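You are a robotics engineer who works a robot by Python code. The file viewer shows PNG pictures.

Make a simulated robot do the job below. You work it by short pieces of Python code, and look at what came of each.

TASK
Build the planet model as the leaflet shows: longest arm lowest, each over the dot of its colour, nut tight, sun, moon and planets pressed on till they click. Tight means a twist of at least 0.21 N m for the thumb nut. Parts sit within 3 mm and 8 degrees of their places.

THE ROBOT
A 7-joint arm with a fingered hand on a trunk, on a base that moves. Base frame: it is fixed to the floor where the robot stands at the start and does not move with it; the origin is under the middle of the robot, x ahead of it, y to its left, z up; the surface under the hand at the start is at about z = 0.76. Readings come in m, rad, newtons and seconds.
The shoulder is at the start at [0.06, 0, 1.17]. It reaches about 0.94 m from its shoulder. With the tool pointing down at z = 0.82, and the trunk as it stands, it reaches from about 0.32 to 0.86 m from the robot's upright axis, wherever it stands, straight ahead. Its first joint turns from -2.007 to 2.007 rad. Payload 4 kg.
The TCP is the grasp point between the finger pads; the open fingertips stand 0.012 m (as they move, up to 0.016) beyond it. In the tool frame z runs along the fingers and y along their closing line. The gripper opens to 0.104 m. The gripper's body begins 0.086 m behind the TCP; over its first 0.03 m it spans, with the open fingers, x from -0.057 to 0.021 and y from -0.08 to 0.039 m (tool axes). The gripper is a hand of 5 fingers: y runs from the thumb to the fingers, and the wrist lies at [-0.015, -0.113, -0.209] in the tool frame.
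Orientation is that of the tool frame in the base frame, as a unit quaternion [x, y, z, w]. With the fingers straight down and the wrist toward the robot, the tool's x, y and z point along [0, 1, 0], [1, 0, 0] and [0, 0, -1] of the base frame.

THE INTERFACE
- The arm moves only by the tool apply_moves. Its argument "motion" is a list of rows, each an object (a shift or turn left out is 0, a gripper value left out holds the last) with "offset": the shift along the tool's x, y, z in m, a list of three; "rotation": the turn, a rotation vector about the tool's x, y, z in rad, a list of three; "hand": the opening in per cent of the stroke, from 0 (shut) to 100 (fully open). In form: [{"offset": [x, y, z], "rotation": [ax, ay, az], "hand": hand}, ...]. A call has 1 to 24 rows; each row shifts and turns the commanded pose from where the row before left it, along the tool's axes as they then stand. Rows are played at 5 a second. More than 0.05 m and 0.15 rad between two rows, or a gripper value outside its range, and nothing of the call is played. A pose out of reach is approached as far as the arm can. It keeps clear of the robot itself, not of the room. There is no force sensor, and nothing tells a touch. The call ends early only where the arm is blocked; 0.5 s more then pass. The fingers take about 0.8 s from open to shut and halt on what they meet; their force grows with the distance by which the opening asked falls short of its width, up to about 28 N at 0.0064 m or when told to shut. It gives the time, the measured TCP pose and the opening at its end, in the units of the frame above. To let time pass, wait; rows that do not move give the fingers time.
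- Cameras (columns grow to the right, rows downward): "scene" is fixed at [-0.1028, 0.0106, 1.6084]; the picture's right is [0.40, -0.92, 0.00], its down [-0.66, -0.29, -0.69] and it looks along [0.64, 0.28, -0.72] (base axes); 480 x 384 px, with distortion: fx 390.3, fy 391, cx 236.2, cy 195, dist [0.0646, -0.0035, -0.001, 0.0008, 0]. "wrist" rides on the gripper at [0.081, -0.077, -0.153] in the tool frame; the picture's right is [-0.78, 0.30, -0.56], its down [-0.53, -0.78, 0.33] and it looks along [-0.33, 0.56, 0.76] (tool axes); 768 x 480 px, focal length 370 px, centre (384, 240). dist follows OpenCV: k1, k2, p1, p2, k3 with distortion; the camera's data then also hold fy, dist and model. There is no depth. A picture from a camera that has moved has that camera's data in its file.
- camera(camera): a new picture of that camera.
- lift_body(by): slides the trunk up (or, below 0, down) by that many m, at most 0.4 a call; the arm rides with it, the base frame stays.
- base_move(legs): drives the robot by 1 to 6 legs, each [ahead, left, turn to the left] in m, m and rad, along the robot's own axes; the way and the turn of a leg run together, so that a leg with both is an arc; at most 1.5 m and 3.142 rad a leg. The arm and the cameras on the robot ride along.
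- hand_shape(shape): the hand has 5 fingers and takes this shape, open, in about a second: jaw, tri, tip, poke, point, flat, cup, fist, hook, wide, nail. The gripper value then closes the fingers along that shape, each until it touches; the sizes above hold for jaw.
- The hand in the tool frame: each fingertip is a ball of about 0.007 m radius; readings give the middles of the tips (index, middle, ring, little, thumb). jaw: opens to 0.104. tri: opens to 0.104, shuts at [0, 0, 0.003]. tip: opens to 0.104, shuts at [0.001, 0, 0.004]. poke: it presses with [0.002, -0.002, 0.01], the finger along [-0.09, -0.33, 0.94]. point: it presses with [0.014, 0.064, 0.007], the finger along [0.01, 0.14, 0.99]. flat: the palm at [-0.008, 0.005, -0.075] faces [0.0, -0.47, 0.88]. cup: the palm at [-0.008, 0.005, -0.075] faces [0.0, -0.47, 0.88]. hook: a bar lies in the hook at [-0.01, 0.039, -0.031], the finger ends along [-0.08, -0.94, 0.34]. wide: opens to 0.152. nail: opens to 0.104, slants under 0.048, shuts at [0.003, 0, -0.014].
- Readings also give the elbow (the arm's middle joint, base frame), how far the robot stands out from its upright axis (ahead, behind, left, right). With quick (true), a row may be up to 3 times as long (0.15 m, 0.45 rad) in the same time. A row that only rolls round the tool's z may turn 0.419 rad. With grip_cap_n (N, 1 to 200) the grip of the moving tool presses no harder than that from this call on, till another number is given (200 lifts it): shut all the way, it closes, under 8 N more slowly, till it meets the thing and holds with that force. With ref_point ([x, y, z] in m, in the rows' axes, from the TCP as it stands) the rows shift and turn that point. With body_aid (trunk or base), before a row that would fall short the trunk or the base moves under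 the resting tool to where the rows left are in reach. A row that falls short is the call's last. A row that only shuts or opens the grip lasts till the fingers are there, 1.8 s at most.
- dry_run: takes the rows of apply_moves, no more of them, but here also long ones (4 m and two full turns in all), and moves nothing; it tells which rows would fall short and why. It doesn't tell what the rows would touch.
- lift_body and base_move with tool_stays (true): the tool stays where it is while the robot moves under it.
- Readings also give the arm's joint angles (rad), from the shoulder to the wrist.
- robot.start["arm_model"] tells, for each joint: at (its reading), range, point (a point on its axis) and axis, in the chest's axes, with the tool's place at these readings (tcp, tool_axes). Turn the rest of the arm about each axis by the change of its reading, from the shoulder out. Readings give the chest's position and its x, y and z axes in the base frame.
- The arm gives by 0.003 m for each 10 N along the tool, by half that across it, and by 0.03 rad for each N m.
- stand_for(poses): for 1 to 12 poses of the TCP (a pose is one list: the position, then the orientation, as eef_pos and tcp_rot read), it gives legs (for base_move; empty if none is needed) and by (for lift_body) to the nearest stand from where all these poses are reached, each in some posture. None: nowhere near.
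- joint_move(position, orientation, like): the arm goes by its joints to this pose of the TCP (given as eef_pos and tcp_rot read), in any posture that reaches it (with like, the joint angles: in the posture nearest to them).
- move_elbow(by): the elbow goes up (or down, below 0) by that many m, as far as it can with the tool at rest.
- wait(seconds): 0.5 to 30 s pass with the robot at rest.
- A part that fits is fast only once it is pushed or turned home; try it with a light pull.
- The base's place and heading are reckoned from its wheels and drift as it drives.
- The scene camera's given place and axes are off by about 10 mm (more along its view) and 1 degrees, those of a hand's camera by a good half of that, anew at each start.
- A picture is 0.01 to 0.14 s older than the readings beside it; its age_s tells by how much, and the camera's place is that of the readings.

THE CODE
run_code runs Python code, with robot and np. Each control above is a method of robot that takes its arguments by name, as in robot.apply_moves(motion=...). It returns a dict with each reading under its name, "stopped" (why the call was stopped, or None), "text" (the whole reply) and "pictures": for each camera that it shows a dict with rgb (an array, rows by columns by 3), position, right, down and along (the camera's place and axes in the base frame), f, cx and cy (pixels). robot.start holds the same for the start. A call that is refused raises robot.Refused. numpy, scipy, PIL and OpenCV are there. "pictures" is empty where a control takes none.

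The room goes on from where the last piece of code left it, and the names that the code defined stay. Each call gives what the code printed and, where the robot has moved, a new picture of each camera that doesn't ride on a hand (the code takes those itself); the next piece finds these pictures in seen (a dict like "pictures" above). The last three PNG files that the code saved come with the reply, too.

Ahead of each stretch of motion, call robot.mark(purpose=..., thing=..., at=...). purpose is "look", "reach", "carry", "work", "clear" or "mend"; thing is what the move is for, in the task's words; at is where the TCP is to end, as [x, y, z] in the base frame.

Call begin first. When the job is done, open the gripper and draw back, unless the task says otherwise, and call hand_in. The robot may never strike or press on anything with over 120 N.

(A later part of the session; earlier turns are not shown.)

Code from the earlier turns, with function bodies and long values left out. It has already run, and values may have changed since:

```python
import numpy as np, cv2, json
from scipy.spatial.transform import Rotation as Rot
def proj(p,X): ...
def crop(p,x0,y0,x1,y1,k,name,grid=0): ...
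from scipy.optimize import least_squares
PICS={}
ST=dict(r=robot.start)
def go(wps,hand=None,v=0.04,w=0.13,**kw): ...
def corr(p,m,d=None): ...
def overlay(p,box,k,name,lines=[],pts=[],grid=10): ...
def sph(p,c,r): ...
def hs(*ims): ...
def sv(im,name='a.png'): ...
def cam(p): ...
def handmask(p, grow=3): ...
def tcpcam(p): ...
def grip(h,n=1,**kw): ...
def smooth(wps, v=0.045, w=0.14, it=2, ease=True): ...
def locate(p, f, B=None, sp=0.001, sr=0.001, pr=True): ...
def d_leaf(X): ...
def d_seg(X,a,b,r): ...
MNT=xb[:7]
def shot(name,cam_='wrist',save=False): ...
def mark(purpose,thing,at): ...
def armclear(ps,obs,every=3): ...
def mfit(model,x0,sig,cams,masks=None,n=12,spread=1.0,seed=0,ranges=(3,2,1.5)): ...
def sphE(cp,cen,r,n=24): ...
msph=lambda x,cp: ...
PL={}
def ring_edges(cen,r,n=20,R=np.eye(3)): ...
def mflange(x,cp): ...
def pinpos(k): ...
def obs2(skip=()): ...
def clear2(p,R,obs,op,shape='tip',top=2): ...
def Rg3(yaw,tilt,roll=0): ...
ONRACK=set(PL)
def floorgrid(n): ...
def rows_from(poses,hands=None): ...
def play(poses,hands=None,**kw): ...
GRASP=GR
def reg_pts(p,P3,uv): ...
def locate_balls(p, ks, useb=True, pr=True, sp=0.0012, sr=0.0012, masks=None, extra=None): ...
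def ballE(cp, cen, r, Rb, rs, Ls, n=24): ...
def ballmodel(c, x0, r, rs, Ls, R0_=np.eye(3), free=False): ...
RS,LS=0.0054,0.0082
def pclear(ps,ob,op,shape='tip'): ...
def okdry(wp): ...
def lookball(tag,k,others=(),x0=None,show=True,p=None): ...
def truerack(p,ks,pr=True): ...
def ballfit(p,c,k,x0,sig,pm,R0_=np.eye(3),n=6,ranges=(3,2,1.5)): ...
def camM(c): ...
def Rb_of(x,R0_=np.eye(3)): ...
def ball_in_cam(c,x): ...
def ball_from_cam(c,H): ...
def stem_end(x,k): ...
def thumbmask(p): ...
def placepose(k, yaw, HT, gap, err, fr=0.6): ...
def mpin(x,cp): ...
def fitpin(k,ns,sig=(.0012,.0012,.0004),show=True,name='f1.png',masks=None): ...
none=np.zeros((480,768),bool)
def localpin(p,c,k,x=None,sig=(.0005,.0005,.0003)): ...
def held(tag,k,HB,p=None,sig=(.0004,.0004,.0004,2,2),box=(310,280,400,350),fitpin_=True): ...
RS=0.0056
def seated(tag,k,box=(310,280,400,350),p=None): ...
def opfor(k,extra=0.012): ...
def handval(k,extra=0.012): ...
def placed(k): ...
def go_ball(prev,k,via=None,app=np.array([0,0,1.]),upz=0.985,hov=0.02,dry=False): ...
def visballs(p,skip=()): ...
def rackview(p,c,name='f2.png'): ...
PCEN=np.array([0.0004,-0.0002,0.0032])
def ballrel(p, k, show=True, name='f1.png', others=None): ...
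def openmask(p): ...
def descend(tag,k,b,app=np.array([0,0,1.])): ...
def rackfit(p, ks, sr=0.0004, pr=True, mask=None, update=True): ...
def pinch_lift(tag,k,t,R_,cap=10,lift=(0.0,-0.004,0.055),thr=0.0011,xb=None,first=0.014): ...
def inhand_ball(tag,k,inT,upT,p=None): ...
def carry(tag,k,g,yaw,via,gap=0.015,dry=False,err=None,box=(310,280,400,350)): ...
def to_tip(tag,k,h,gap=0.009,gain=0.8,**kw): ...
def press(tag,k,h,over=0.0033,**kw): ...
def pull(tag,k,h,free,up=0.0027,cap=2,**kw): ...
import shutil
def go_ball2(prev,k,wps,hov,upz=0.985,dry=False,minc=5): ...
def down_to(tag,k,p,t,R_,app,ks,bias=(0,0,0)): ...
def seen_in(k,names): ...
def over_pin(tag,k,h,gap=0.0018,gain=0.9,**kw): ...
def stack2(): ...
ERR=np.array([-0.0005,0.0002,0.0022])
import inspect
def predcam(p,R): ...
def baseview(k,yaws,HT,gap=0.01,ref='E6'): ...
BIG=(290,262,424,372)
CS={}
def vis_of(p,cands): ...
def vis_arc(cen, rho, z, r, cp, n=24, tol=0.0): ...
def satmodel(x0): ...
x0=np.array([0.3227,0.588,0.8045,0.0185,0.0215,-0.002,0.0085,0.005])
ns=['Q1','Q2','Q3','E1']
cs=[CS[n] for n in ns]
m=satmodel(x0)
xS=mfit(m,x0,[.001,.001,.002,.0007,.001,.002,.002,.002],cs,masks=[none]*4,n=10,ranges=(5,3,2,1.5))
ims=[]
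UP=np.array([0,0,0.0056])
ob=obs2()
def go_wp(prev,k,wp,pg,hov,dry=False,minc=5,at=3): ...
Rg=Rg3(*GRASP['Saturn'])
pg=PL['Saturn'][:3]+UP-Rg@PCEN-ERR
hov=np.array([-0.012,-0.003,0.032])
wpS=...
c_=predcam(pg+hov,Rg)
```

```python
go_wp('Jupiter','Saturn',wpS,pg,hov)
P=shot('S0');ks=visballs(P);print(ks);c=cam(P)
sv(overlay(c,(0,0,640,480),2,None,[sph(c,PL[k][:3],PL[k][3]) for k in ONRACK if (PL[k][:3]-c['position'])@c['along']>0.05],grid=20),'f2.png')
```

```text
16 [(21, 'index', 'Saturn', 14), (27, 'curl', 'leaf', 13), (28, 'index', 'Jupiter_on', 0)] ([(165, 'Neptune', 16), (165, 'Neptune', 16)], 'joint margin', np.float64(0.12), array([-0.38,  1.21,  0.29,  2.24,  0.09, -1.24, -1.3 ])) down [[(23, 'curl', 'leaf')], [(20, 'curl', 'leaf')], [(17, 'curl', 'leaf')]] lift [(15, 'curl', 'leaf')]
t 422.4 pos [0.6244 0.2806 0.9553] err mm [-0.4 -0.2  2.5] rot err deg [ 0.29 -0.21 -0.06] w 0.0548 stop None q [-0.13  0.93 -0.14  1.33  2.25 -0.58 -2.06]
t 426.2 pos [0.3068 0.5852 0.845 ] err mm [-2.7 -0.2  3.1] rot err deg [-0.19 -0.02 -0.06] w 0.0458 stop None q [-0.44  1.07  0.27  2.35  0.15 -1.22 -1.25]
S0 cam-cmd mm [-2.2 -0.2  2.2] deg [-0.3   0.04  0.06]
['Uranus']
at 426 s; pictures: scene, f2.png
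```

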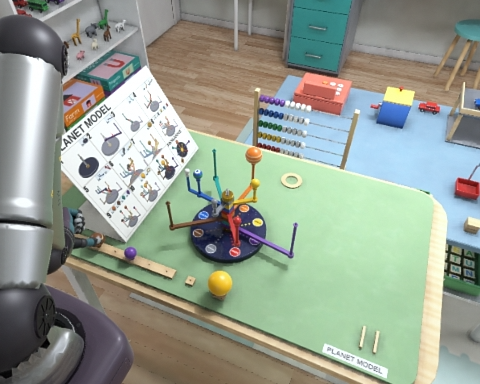

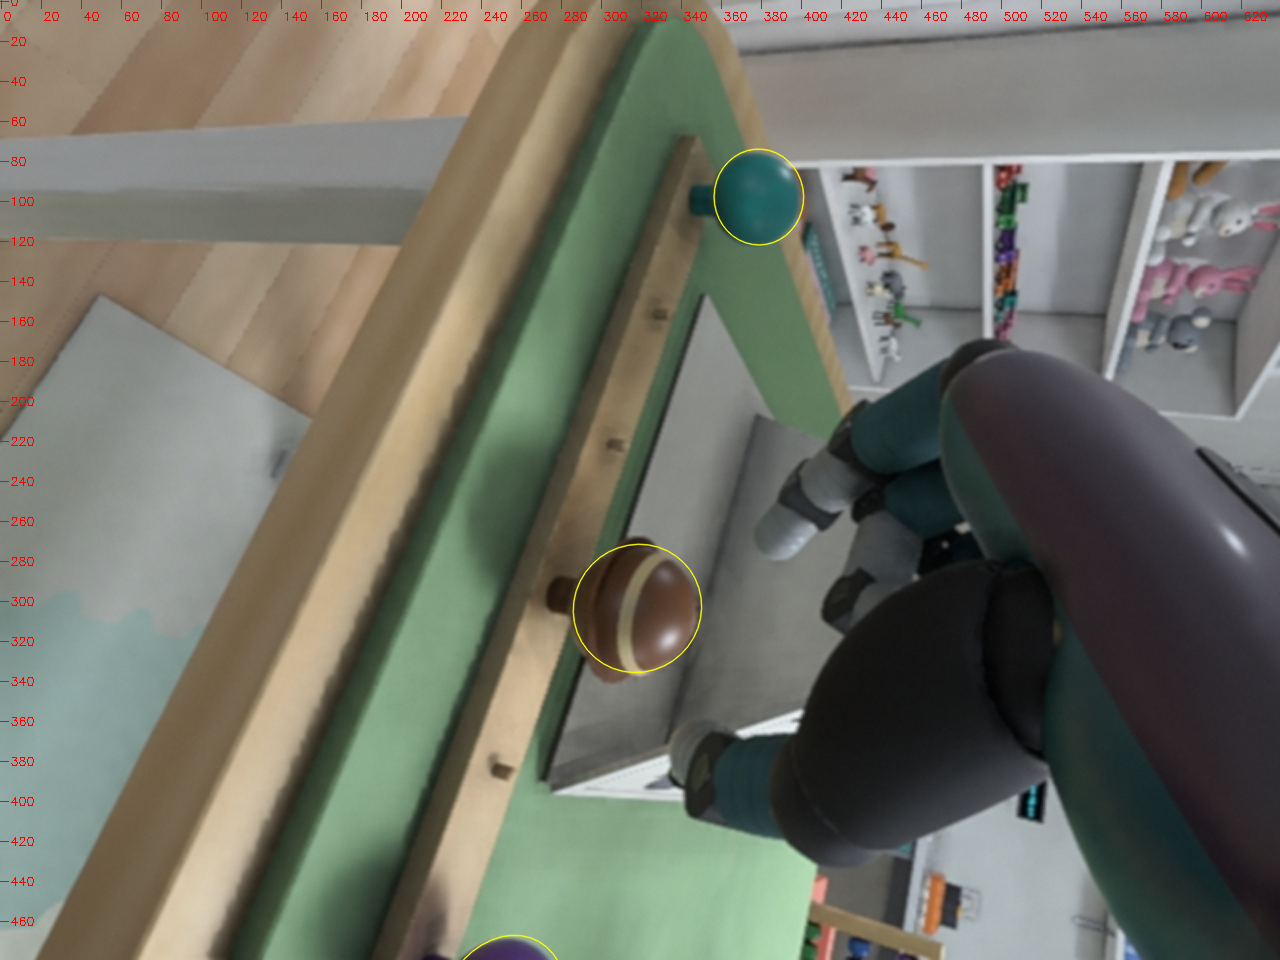

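```python
b=(262,258,362,350)
Ec=sphE(c['position'],PL['Saturn'][:3],0.018,32)+ring_edges(PL['Saturn'][:3]+[0,0,-0.0013],0.021,32)
sv(hs(crop(P,*b,9,None,10),overlay(c,b,9,None,Ec)),'f1.png')
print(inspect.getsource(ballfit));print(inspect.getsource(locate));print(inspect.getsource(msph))
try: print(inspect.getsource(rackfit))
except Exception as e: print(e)
```

```text
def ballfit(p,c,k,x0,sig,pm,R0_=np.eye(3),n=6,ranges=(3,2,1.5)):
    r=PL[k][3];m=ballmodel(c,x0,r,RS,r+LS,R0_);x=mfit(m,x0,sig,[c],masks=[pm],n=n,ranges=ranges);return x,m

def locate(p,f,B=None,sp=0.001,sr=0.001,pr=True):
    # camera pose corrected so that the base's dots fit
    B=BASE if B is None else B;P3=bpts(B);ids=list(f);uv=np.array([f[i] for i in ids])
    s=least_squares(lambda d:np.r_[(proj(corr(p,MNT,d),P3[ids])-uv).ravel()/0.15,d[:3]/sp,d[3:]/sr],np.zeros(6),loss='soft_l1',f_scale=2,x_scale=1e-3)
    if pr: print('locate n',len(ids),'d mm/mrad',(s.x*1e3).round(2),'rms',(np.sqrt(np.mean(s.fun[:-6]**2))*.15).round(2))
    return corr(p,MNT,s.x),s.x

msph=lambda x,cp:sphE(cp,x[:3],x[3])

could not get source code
at 426 s; pictures: f1.png
```

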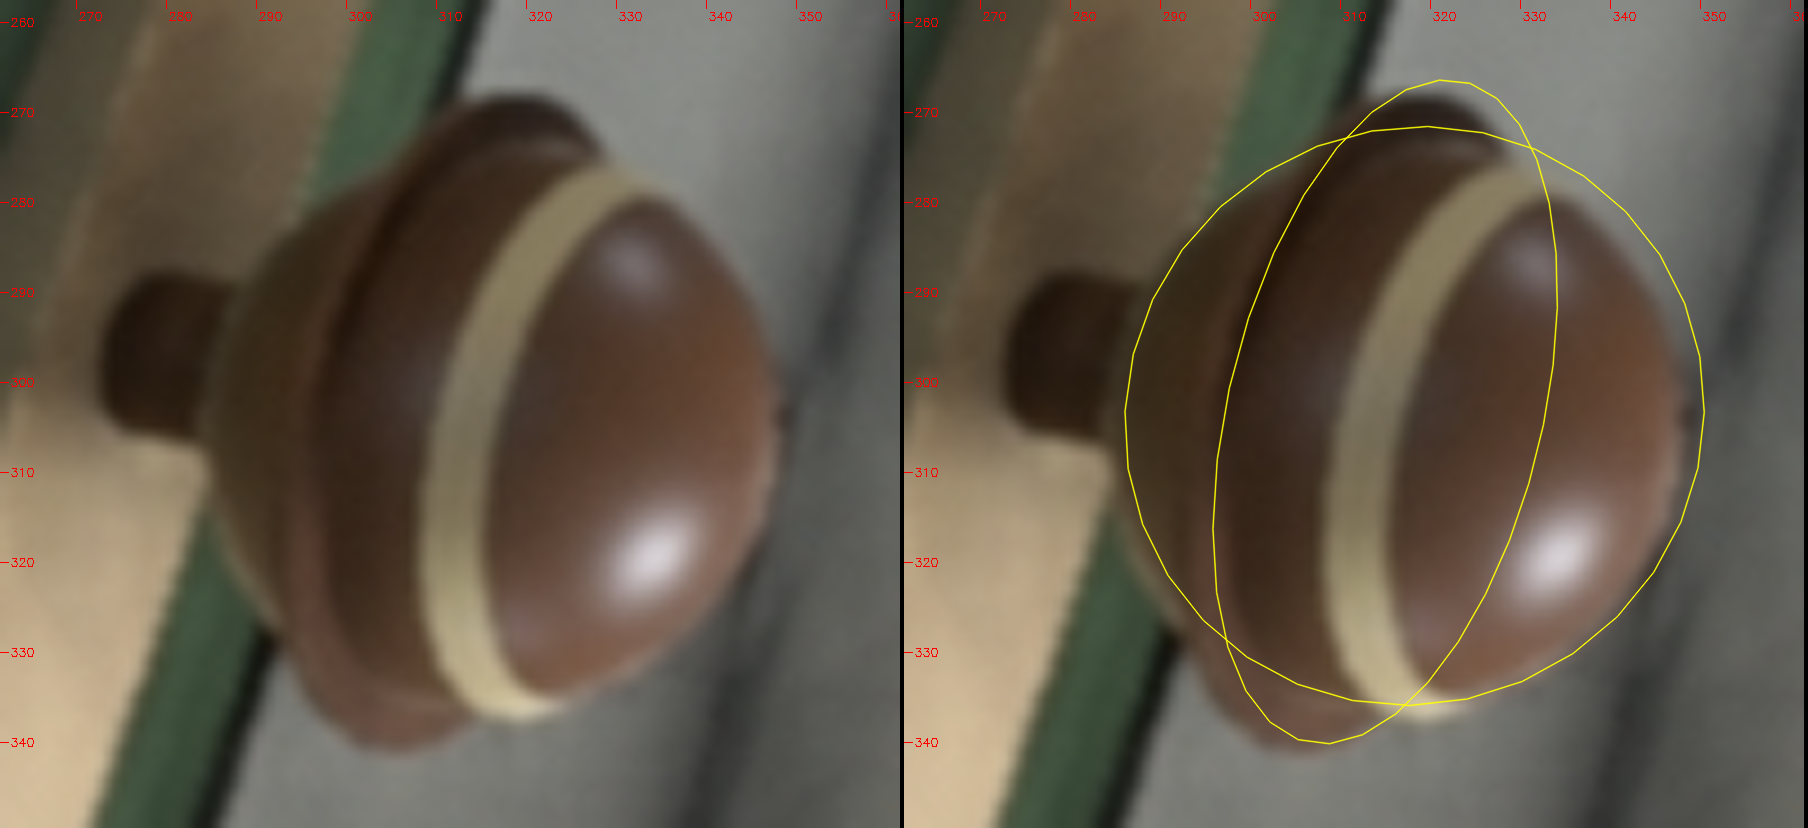

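```python
SH=np.array([0.018,0.021,-0.0010,-0.0026,0.0057,0.0088,0.0002,0.0056,0.0082])  # r, ledge r, ledge top, ledge bottom, stripe low, stripe high, stripe proud, stem r, stem length
def satparts(cp,cen,Rb,s):
    r=s[0];rr=lambda z:np.sqrt((r+s[6])**2-z*z);ring=lambda rho,z:ring_edges(cen+Rb[:,2]*z,rho,24,Rb)
    E,S_=ballE(cp,cen,r,Rb,s[7],r+s[8]);return [E,S_,ring(s[1],s[2]),ring(s[1],s[3]),ring(rr(s[4]),s[4]),ring(rr(s[5]),s[5])]
def satsel(cp,cen,Rb,s):
    Pp=satparts(cp,cen,Rb,s);r=s[0];up=Rb[:,2];sel=[]
    def hid_ball(m_,tol=0.0006):
        d=m_-cp;L=np.linalg.norm(d);d=d/L;q=(cen-cp)@d;return q<L+0.004 and np.linalg.norm(cp+q*d-cen)<r+tol
    def in_ledge(m_):
        d=m_-cp
        for z in (s[2],s[3]):
            f=((cen+up*z-cp)@up)/(d@up)
            if np.linalg.norm(cp+f*d-cen-up*z)<s[1]+0.0012: return True
        return False
    hz=cp-cen;hz=hz-up*(hz@up);hz/=np.linalg.norm(hz)
    sel.append([i for i,e in enumerate(Pp[0]) if (not in_ledge(e.mean(0)) or ((e.mean(0)-cen)@up>0.006 and not in_ledge(cen+(e.mean(0)-cen)*1.08))) and not((e.mean(0)-cen)@up<0 and np.linalg.norm(np.cross(np.cross(e.mean(0)-cen,up),hz))>=0 and abs((e.mean(0)-cen)@np.cross(up,hz))<s[7]*1.3) and not(s[4]-0.001<(e.mean(0)-cen)@up<s[5]+0.001)])
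    sel.append([i for i,e in enumerate(Pp[1]) if not hid_ball(e.mean(0),0.001) and not in_ledge(e.mean(0))])
    cs=lambda e,rho:((e.mean(0)-cen)@hz)/rho
    sel.append([i for i,e in enumerate(Pp[2]) if cs(e,s[1])<0.05 and not hid_ball(e.mean(0),0.001)])
    sel.append([i for i,e in enumerate(Pp[3]) if cs(e,s[1])>0.05 and np.linalg.norm(np.cross((e.mean(0)-cp)/np.linalg.norm(e.mean(0)-cp),cen-cp))>r+0.0005])
    for j in (4,5): sel.append([i for i,e in enumerate(Pp[j]) if (e.mean(0)-cen)@((cp-e.mean(0))/np.linalg.norm(cp-e.mean(0)))>0.25*r])
    return sel
def satm(x0,shape=False):
    sel={}
    def m(x,cp):
        key=tuple(np.round(cp,4))
        if key not in sel: sel[key]=satsel(cp,x0[:3],Rb_of(x0),x0[5:] if shape else SH)
        return [P_[i] for P_,s in zip(satparts(cp,x[:3],Rb_of(x),x[5:] if shape else SH),sel[key]) for i in s]
    return m
x0=np.r_[PL['Saturn'][:3]+[0,-0.001,-0.0012],0,0,SH];m=satm(x0,True)
xS=mfit(m,x0,[.001,.001,.001,1,1,.0001,.0001,.0006,.0006,.0006,.0006,.0002,.0001,.0003],[c],masks=[none],n=8,ranges=(3,2,1.5));print((xS*1e3).round(2))
sv(hs(crop(P,*b,9,None,10),overlay(c,b,9,None,m(xS,c['position']))),'f1.png')
```

```text
scores [81, 80, 80, 80, 80]
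fit [ 0.3232  0.587   0.8026  0.123  -0.311   0.018   0.021  -0.0013 -0.0024  0.0054  0.0087  0.0002  0.0056  0.0082] sd [0.0004 0.0001 0.0002 0.1622 0.3236 0.     0.     0.0002 0.0002 0.0001 0.0001 0.0001 0.     0.0001] med 0.12 97
[ 323.16  586.97  802.64  122.95 -310.97   18.01   20.97   -1.34   -2.42    5.35    8.68    0.21    5.58    8.16]
at 426 s; pictures: f1.png
```

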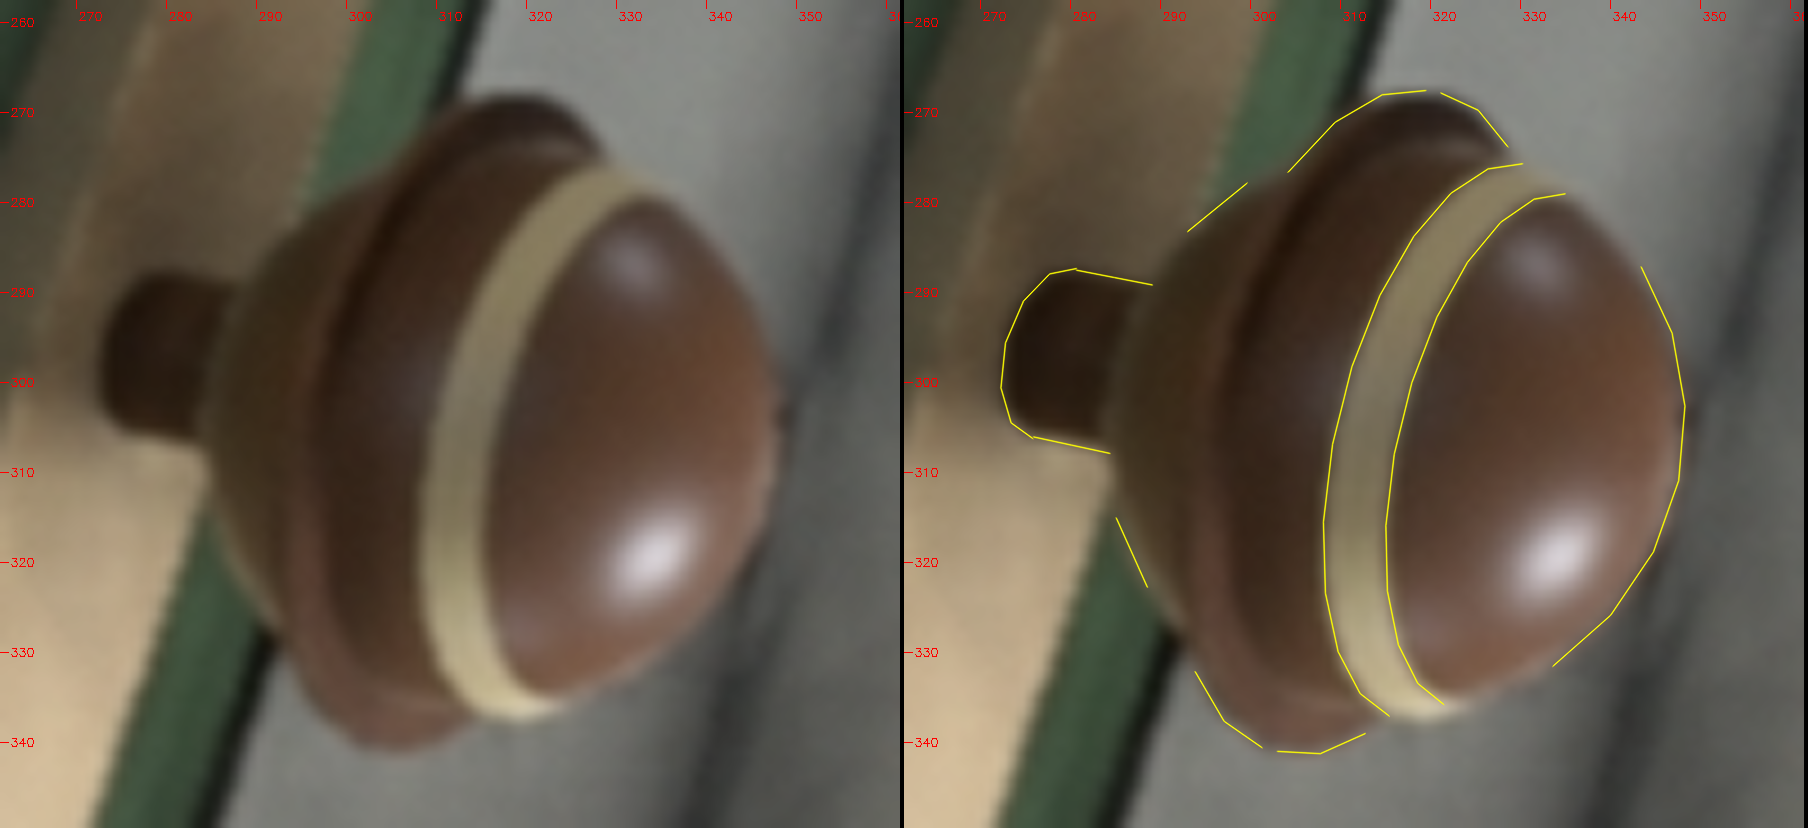

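```python
SH[:]=xS[5:];SH[0]=0.018;SH[1]=0.021;SH[7]=RS;SH[8]=LS
_ballmodel0=ballmodel if '_ballmodel0' not in globals() else _ballmodel0
def ballmodel(c,x0,r,rs,Ls,R0_=np.eye(3),free=False):
    if abs(r-0.018)<1e-6: return satm(np.array(x0))
    return _ballmodel0(c,x0,r,rs,Ls,R0_,free)
def satloc(p,d0=(0,0,0),pm=None):
    c=cam(p);x0=np.r_[PL['Saturn'][:3]+d0,0,0];pm=handmask(p,-3) if pm is None else pm
    xs=mfit(satm(x0),x0,[.0015,.0015,.0015,.3,.3],[c],masks=[pm],n=6,ranges=(3,2,1.5))
    xu=mfit(msph,PL['Uranus']+np.r_[d0,0],[.0015,.0015,.0015,.0002],[c],masks=[none],n=6,ranges=(3,2,1.5))
    us,uu=proj(c,xs[:3]),proj(c,xu[:3]);Ds=np.linalg.norm(xs[:3]-c['position'])
    def f(d):
        cc=corr(p,MNT,d);return np.r_[(proj(cc,PL['Saturn'][:3])-us)/0.3,(proj(cc,PL['Uranus'][:3])-uu)/0.4,(np.linalg.norm(PL['Saturn'][:3]-cc['position'])-Ds)/0.001,d[:3]/0.0012,d[3:]/0.003]
    s=least_squares(f,np.zeros(6),x_scale=1e-3);d=s.x;tp,tR=tcpcam(p);Rd=Rot.from_rotvec(d[3:]).as_matrix();t=p['position']+d[:3]+Rd@(tp-p['position'])
    print('apparent',((xs[:3]-PL['Saturn'][:3])*1e3).round(1),'d',(d*1e3).round(1),'res',s.fun[:5].round(1),'true-cmd',((t-p['cp'])*1e3).round(1),'ball in tool',((Rd@tR).T@(PL['Saturn'][:3]-t)*1e3).round(1))
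    return corr(p,MNT,d),t,Rd@tR
c,t,R_=satloc(P,(0.0004,-0.0009,-0.0013),none)
print(P['r']['fingertips'][0],P['r']['fingertips'][4],PICS['U2']['r']['fingertips'][0],PICS['U2']['r']['fingertips'][4],PICS['U1']['r']['fingertips'][0],PICS['U1']['r']['fingertips'][4])
```

```text
scores [81, 81, 81, 81, 81]
fit [ 0.3236  0.587   0.8024  0.0466 -0.1383] sd [0.0004 0.0001 0.0002 0.1123 0.1175] med 0.14 100
scores [35, 35, 35, 35, 35]
fit [0.3237 0.7378 0.8003 0.0156] sd [0.0005 0.0005 0.0003 0.0001] med 0.15 46
apparent [ 0.8 -0.9 -1.5] d [-0.2  0.8  1.   0.1 -1.   0.5] res [ 0.2 -0.2 -0.1  0.2 -0.8] true-cmd [-2.3  0.8  3.4] ball in tool [17.6  6.  40.2]
[0.0001, 0.0292, 0.0042] [-0.0001, -0.0308, 0.0038] [0.0011, 0.026, 0.0046] [0.0, -0.0268, 0.0025] [0.0001, 0.0335, 0.0037] [-0.0003, -0.0356, 0.0027]
at 426 s; pictures: none, as the robot has not moved
```

```python
UP=np.array([0,0,0.0055]);Rg=ST['R'];e0=t-P['cp']+np.array([0.0010,-0.0002,-0.0003]);pg=PL['Saturn'][:3]+UP-R_@PCEN-e0
go([(pg+np.array([-0.002,0,0.007]),Rg,0.015),(pg,Rg,0.007)])
P2=shot('S1');c,t,R_=satloc(P2,(0.0004,-0.0009,-0.0013),thumbmask(P2))
ft=np.array(P2['r']['fingertips']);print('tips - ball mm',((t+R_@ft[0]-PL['Saturn'][:3])*1e3).round(1),((t+R_@ft[4]-PL['Saturn'][:3])*1e3).round(1),'pinch',((t+R_@PCEN-PL['Saturn'][:3])*1e3).round(1))
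b=(300,245,430,385);x0=np.r_[PL['Saturn'][:3],0,0];sv(hs(crop(P2,*b,6,None,10),overlay(c,b,6,None,satm(x0)(x0,c['position']),pts=[t+R_@ft[0],t+R_@ft[4]])),'f1.png')
```

```text
t 427.5 pos [0.3219 0.5876 0.8104] err mm [-0.4 -0.4  1.5] rot err deg [-0.19 -0.02 -0.06] w 0.0458 stop None q [-0.44  1.17  0.24  2.25  0.1  -1.23 -1.23]
S1 cam-cmd mm [1.5 0.4 2.7] deg [-0.23 -0.13  0.2 ]
scores [82, 82, 82, 81, 81]
fit [ 0.3244  0.5878  0.8031  0.03   -0.1869] sd [0.0003 0.0001 0.0001 0.1    0.1165] med 0.2 106
scores [35, 35, 35, 35, 35]
fit [0.3239 0.738  0.8012 0.0156] sd [0.0005 0.0005 0.0002 0.0001] med 0.13 47
apparent [ 1.6 -0.1 -0.8] d [-0.9  0.1  0.6 -0.2 -0.2  0.5] res [ 0.1 -0.  -0.1 -0.  -0.7] true-cmd [0.5 0.6 3.3] ball in tool [ 5.6 -0.7  6.2]
tips - ball mm [10.2 28.2  5.1] [ -5.3 -29.7   5.7] pinch [1.8 0.  5.7]
at 427 s; pictures: scene, f1.png
```

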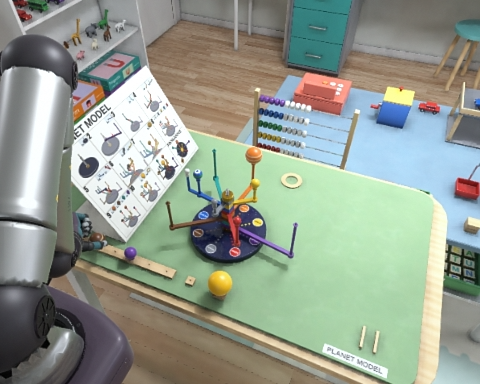

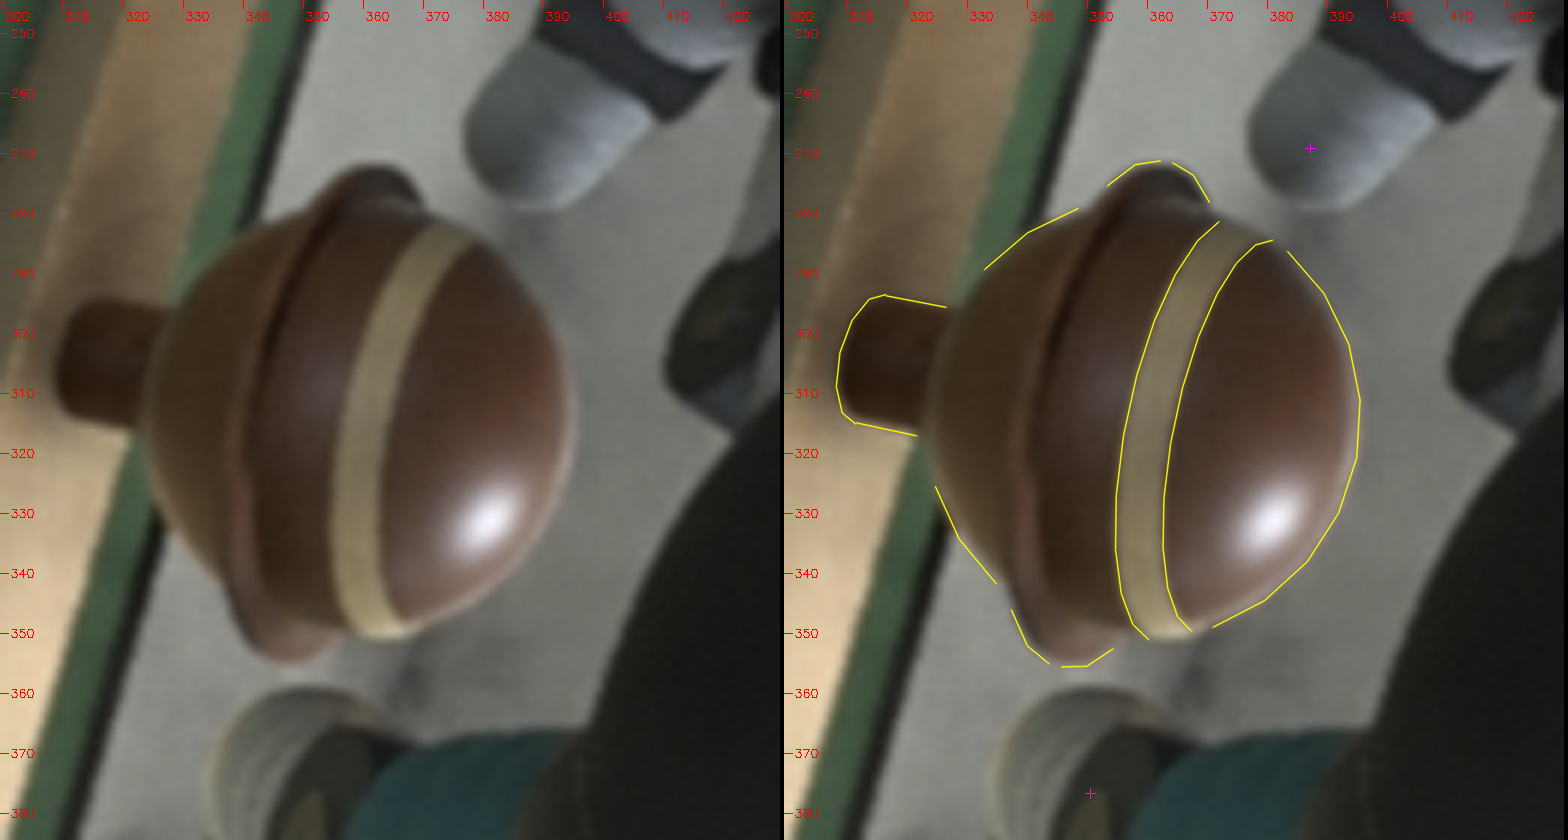

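```python
import time
e=np.array([-0.0012,0.0002,-0.0004]);inT=R_.T@(PL['Saturn'][:3]-t-e)
play([(ST['p']+e,ST['R'])]*2,[None,0],grip_cap_n=9);print(ST['r']['fingertips'][0],ST['r']['fingertips'][4])
mark('carry','Saturn',pinpos('Saturn')+[0,0,0.018+LS+0.009])
go([(ST['p']+[0,0,0.0045],None,0.003)])
g0=inhand_ball('S2','Saturn',inT,R_.T@np.array([0,0,1.]));shutil.copy('f1.png','f2.png')
time.sleep(2.0)
g=inhand_ball('S2b','Saturn',g0['HT'][0],g0['HT'][1]);print(g0['x'],g['x'],g0['p']['r']['time'],g['p']['r']['time'],g0['p']['r']['gripper_width'],g['p']['r']['gripper_width']);stack2()
```

```text
t 429.0 pos [0.3216 0.5878 0.8115] err mm [ 0.5 -0.4  3.1] rot err deg [-0.18  0.09 -0.06] w 0.0297 stop None q [-0.44  1.18  0.24  2.25  0.1  -1.23 -1.23]
[0.0001, 0.0215, 0.0035] [-0.0003, -0.0238, 0.0038]
t 430.0 pos [0.322  0.5877 0.8147] err mm [ 0.9 -0.5  1.7] rot err deg [-0.18  0.09 -0.06] w 0.0296 stop None q [-0.44  1.16  0.24  2.26  0.1  -1.23 -1.23]
S2 cam-cmd mm [0.  0.3 1.1] deg [-0.33 -0.   -0.01]
scores [75, 75, 75, 75, 75]
fit [ 0.323   0.5878  0.8067 -0.6121 -1.2928] sd [0.0003 0.0001 0.0001 0.1424 0.1998] med 0.15 97
in tool [ 4.4 -0.6  6.7] -> [ 3.6 -0.3  6.7] tilt [-0.6 -1.3] [0.0001, 0.0215, 0.0035] [-0.0003, -0.0238, 0.0038]
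S2b cam-cmd mm [0.  0.3 1.1] deg [-0.33 -0.   -0.01]
scores [76, 76, 76, 76, 76]
fit [ 0.3231  0.5878  0.8067 -0.6059 -1.4205] sd [0.0003 0.0001 0.0001 0.1492 0.204 ] med 0.14 96
in tool [ 3.6 -0.3  6.7] -> [ 3.5 -0.2  6.8] tilt [-0.6 -1.4] [0.0001, 0.0215, 0.0035] [-0.0003, -0.0238, 0.0038]
[ 0.323   0.5878  0.8067 -0.6121 -1.2928] [ 0.3231  0.5878  0.8067 -0.6059 -1.4205] 430.0 430.0 0.0296 0.0296
at 430 s; pictures: scene, f1.png
```

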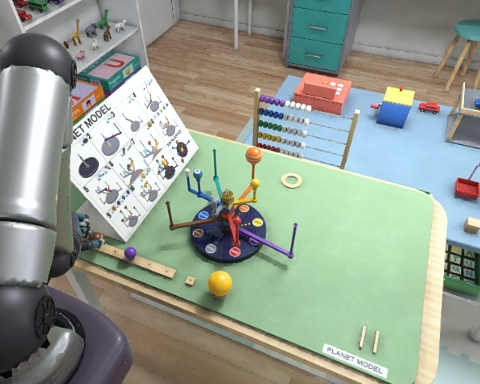

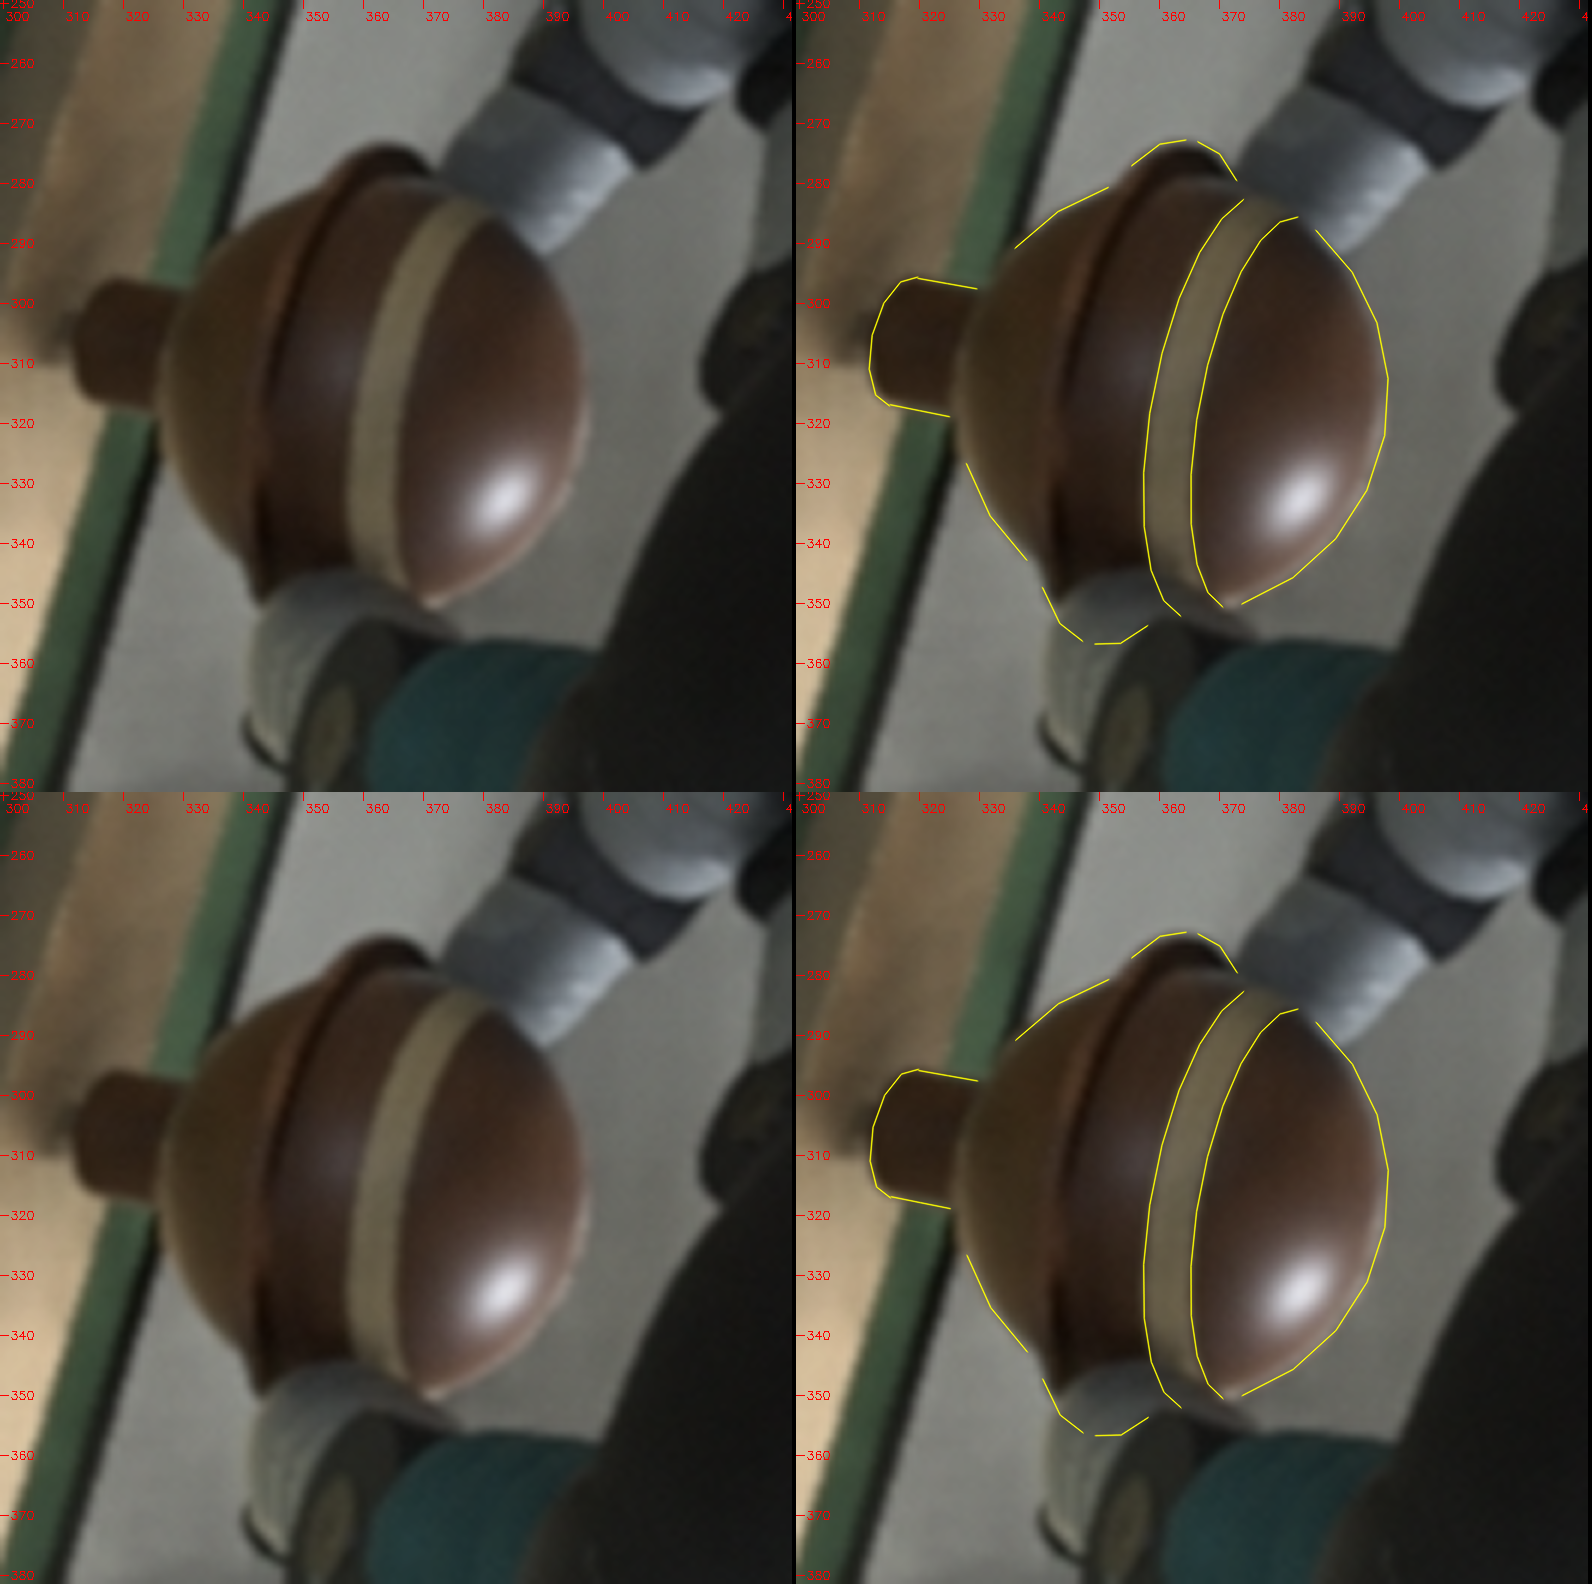

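```python
ONRACK.discard('Saturn')
baseview('Saturn',[0,15,30,45,60,75],g['HT'])
def carry2(tag,k,g,yaw,wp0,gap=0.015,dry=False,err=None,box=BIG,v=None,top=0.022):
    pP,RP=placepose(k,yaw,g['HT'],gap,ERR if err is None else err)
    wp=[(np.array(a),RP if isinstance(b,str) else b) for a,b in wp0]+[(pP+[0,0,top],RP),(pP,RP)];ps=smooth(wp);ob=obs2();r=PL[k][3];op=2*r-0.005
    ob2={n:o for n,o in ob.items() if n not in (k+'_rod','strip')}
    if k=='sun': ob2.pop('stud');ob2.pop('post')
    bc=min((round(1e3*float(((d_leaf(X) if o is None else d_seg(X,*o))-[r+0.003,RS]).min())),n,i) for n,o in ob2.items() for i,X in enumerate([np.array([a[0]+a[1]@g['HT'][0],a[0]+a[1]@(g['HT'][0]-g['HT'][1]*(r+LS-0.004))]) for a in ps]))
    rod=min(round(1e3*float((d_seg(X,*ob[k+'_rod' if k!='sun' else 'stud'])-[r+0.003,RS]).min())) for X in [np.array([a[0]+a[1]@g['HT'][0],a[0]+a[1]@(g['HT'][0]-g['HT'][1]*(r+LS-0.004))]) for a in ps[:-2]])
    cl=pclear(ps+[(pP-[0,0,gap+0.003],RP)],ob2,op);print(len(ps),cl,armclear(ps,ob,every=1),'ball',bc,'own rod',rod,'open at pin',clear2(pP-[0,0,gap],RP,ob2,opfor(k)));okdry(wp+[(pP-[0,0,0.02],RP)])
    if dry: return ps
    assert cl[0][0]>3 and bc[0]>5
    play(ps);return held(tag,k,g['HB'],box=box)
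wp0=[(ST['p']+[0,0,0.012],None),(ST['p']+[-0.012,-0.03,0.065],None),((0.335,0.48,0.965),Rg3(45,-43,0))]
for yaw in (15,30): ps=carry2('S4','Saturn',g,yaw,wp0,gap=0.017,dry=True)
print(np.array([a[0] for a in ps]).round(4))
```

```text
0 vis 24 /24 centre [275. 263.] [(41, 'cam', 'leaf'), (55, 'index', 'Earth_on')]
15 vis 24 /24 centre [268. 299.] [(60, 'index', 'Earth_on'), (60, 'index', 'moon_on')]
30 vis 24 /24 centre [254. 336.] [(64, 'index', 'moon_on'), (67, 'index', 'Earth_on')]
45 vis 24 /24 centre [234. 373.] [(71, 'index', 'moon_on'), (75, 'index', 'Earth_on')]
60 vis 17 /24 centre [205. 410.] [(78, 'index', 'moon_on'), (78, 'thumb', 'Mercury_on')]
75 vis 14 /24 centre [166. 447.] [(71, 'thumb', 'Mercury_on'), (77, 'thumb', 'Mercury_rod')]
11 [(14, 'curl', 'leaf', 0), (27, 'index', 'leaf', 1), (40, 'index', 'leaf', 2)] ([(155, 'leaf', 10), (155, 'leaf', 10)], 'joint margin', np.float64(0.15), array([-0.32,  0.61,  0.21,  2.18,  1.24, -0.87, -1.48])) ball (16, 'leaf', 0) own rod 28 open at pin [(60, 'index', 'Earth_on'), (60, 'index', 'moon_on')]
9 [(14, 'curl', 'leaf', 0), (27, 'index', 'leaf', 1), (42, 'index', 'leaf', 2)] ([(181, 'leaf', 0), (186, 'Neptune', 0)], 'joint margin', np.float64(0.15), array([-0.25,  0.56,  0.19,  2.29,  0.83, -0.77, -1.34])) ball (16, 'leaf', 0) own rod 36 open at pin [(64, 'index', 'moon_on'), (67, 'index', 'Earth_on')]
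[[0.3185 0.5817 0.8358]
 [0.3125 0.5594 0.8734]
 [0.3169 0.5353 0.9034]
 [0.3236 0.5145 0.9267]
 [0.333  0.493  0.9489]
 [0.3528 0.4684 0.9681]
 [0.3857 0.4418 0.9808]
 [0.4133 0.4211 0.9821]
 [0.4154 0.4195 0.9681]]
at 430 s; pictures: scene
```

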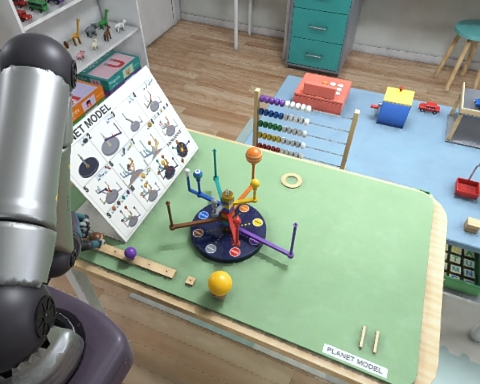

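```python
ps=carry2('S4','Saturn',g,30,wp0,gap=0.017,dry=True)
play([(ST['p']+[0,0,0.008],ST['R'])]+ps)
BS=(280,262,414,372);h=held('S4','Saturn',g['HB'],box=BS);print(h['err']*1e3)
```

```text
9 [(14, 'curl', 'leaf', 0), (27, 'index', 'leaf', 1), (42, 'index', 'leaf', 2)] ([(181, 'leaf', 0), (186, 'Neptune', 0)], 'joint margin', np.float64(0.15), array([-0.25,  0.56,  0.19,  2.29,  0.83, -0.77, -1.34])) ball (16, 'leaf', 0) own rod 36 open at pin [(64, 'index', 'moon_on'), (67, 'index', 'Earth_on')]
t 432.5 pos [0.4124 0.419  0.9727] err mm [-3.  -0.5  4.7] rot err deg [0.08 0.   0.04] w 0.0293 stop None q [-0.25  0.54  0.18  2.3   0.83 -0.76 -1.34]
S4 cam-cmd mm [-1.6 -0.1  4.7] deg [ 0.03 -0.02  0.1 ]
locate n 16 d mm/mrad [ 0.29 -0.35  0.84 -0.12  0.76 -0.27] rms 0.18
  true-cmd mm [-1.4 -0.5  5.4] true [0.414  0.419  0.9735]
  ball in tool [ 4.1 -0.3  7.2] tilt [ 0.1 -1.3] pin local [-0.1 -0.1 -0. ] stem end - flange [-0.6 -0.3 19.5] [0.0001, 0.0205, 0.0044] [-0.0003, -0.0238, 0.0038]
[-1.3779 -0.5432  5.4244]
at 433 s; pictures: scene, f1.png
```

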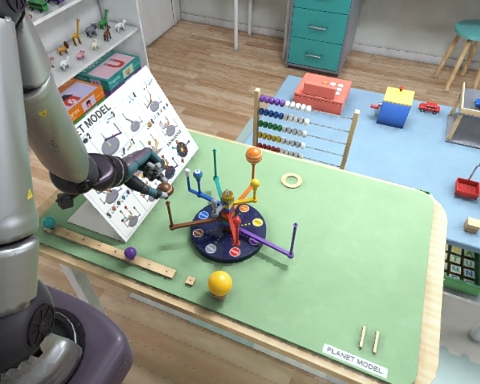

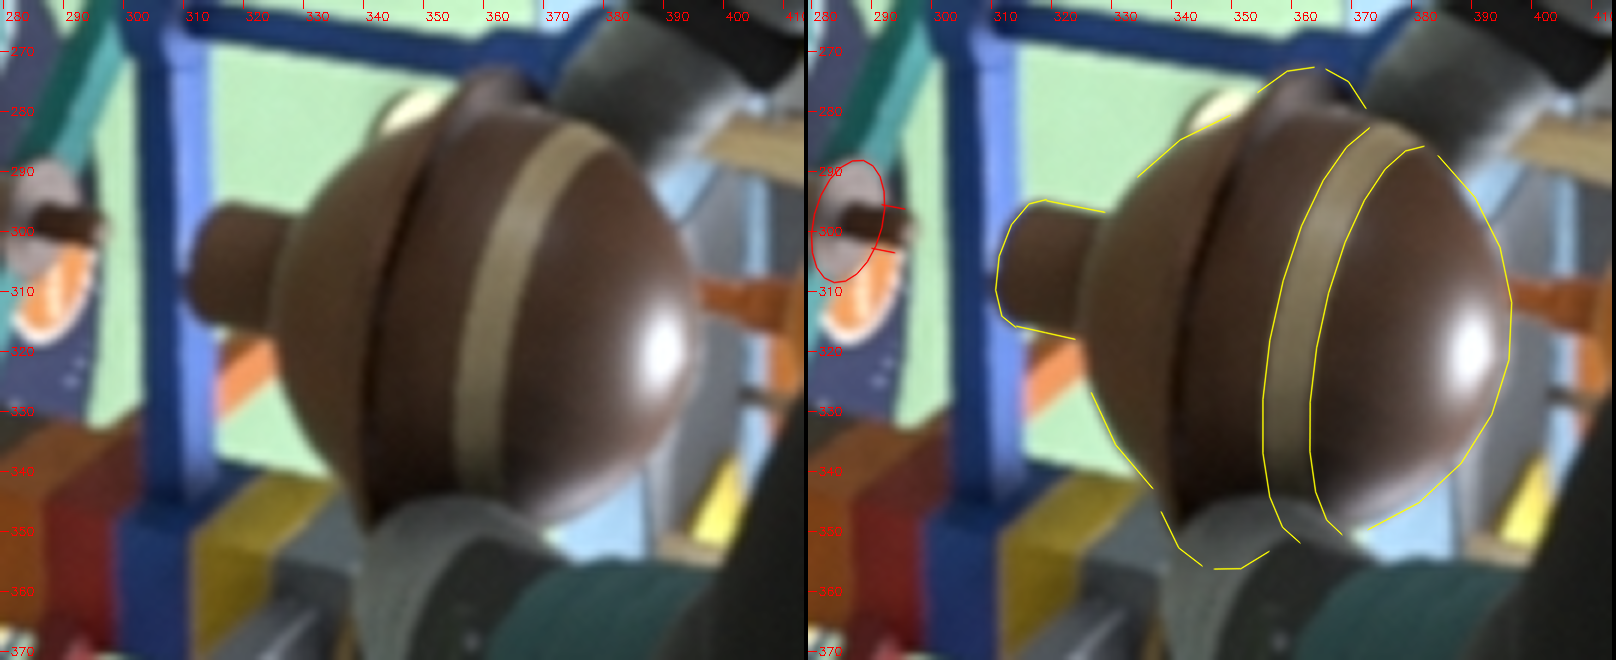

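```python
h=to_tip('S5','Saturn',h,gap=0.0112,gain=0.3,box=BS);print(h['err']*1e3)
```

```text
t 433.6 pos [0.4138 0.4194 0.963 ] err mm [-1.8 -0.2  3.3] rot err deg [ 0.02 -0.09  0.06] w 0.0292 stop None q [-0.25  0.57  0.18  2.3   0.8  -0.79 -1.31]
S5 cam-cmd mm [-0.7 -0.   2.9] deg [0.05 0.06 0.09]
locate n 14 d mm/mrad [ 0.36  0.15  1.12 -0.35 -0.05 -0.24] rms 0.15
  true-cmd mm [-0.3  0.1  4.1] true [0.4152 0.4197 0.9637]
  ball in tool [ 4.1 -0.4  7.5] tilt [ 0.5 -1. ] pin local [ 0.2 -0.1  0.2] stem end - flange [0.2 0.4 9.4] [0.0001, 0.0205, 0.0044] [-0.0003, -0.0238, 0.0038]
[-0.3213  0.0558  4.051 ]
at 434 s; pictures: scene, f1.png
```

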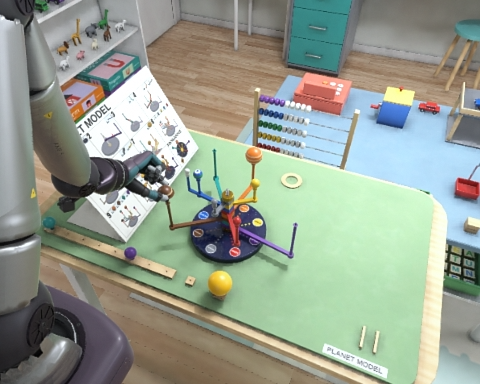

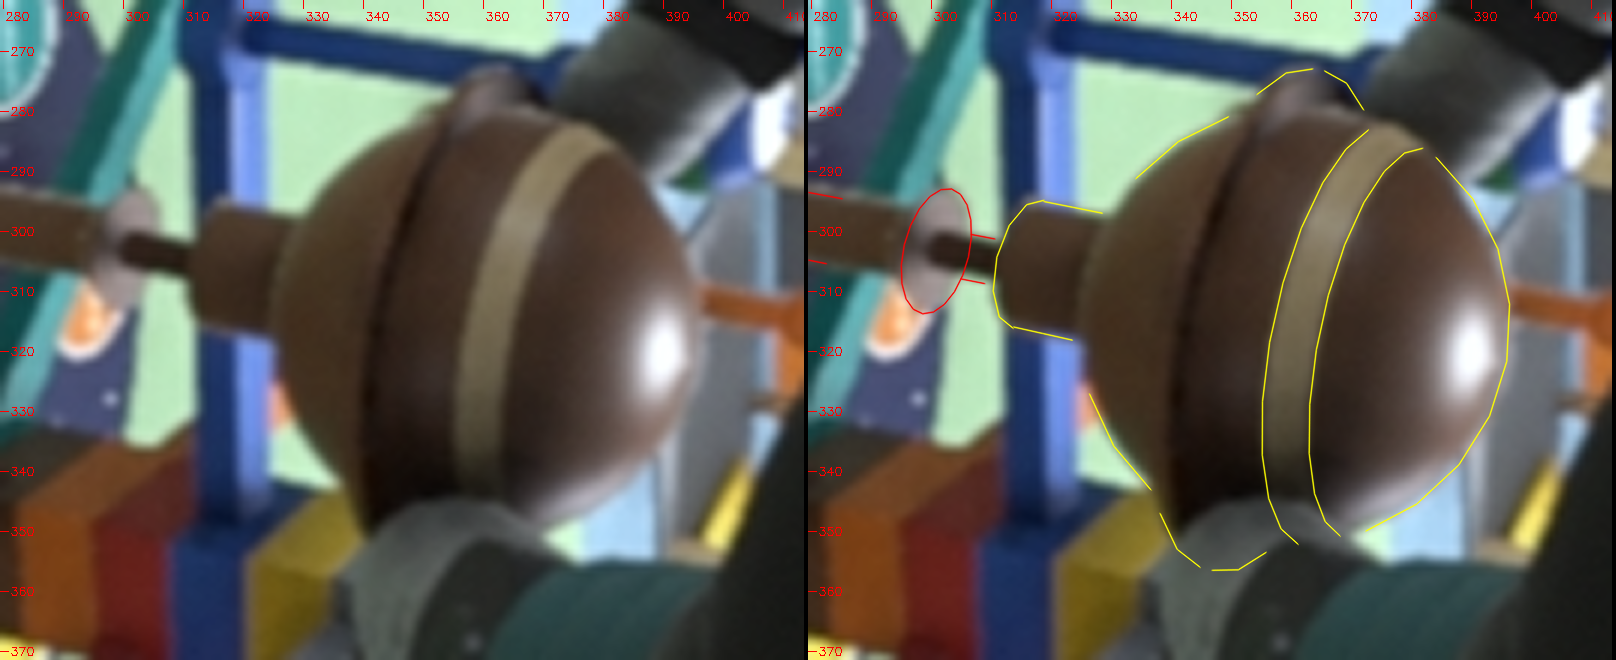

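```python
h=over_pin('S6','Saturn',h,gain=0.9,gap=0.002,box=BS);print(h['err']*1e3)
```

```text
t 434.9 pos [0.4146 0.4197 0.9574] err mm [-0.8  0.4  5.1] rot err deg [-0.07 -0.16  0.17] w 0.0293 stop None q [-0.25  0.6   0.18  2.29  0.79 -0.81 -1.3 ]
S6 cam-cmd mm [-0.6  1.2  4.8] deg [-0.19 -0.14  0.15]
locate n 15 d mm/mrad [ 1.3  -0.73  0.46  0.37  0.63 -0.19] rms 0.18
  true-cmd mm [0.7 0.5 5.1] true [0.416  0.4197 0.9574]
  ball in tool [ 4.  -0.3  7.4] tilt [-2.7 -2. ] pin local [0.3 0.3 0. ] stem end - flange [ 1.5 -1.4  3.4] [0.0001, 0.0205, 0.0044] [-0.0019, -0.0233, 0.0036]
[0.6671 0.4533 5.139 ]
at 435 s; pictures: scene, f1.png
```

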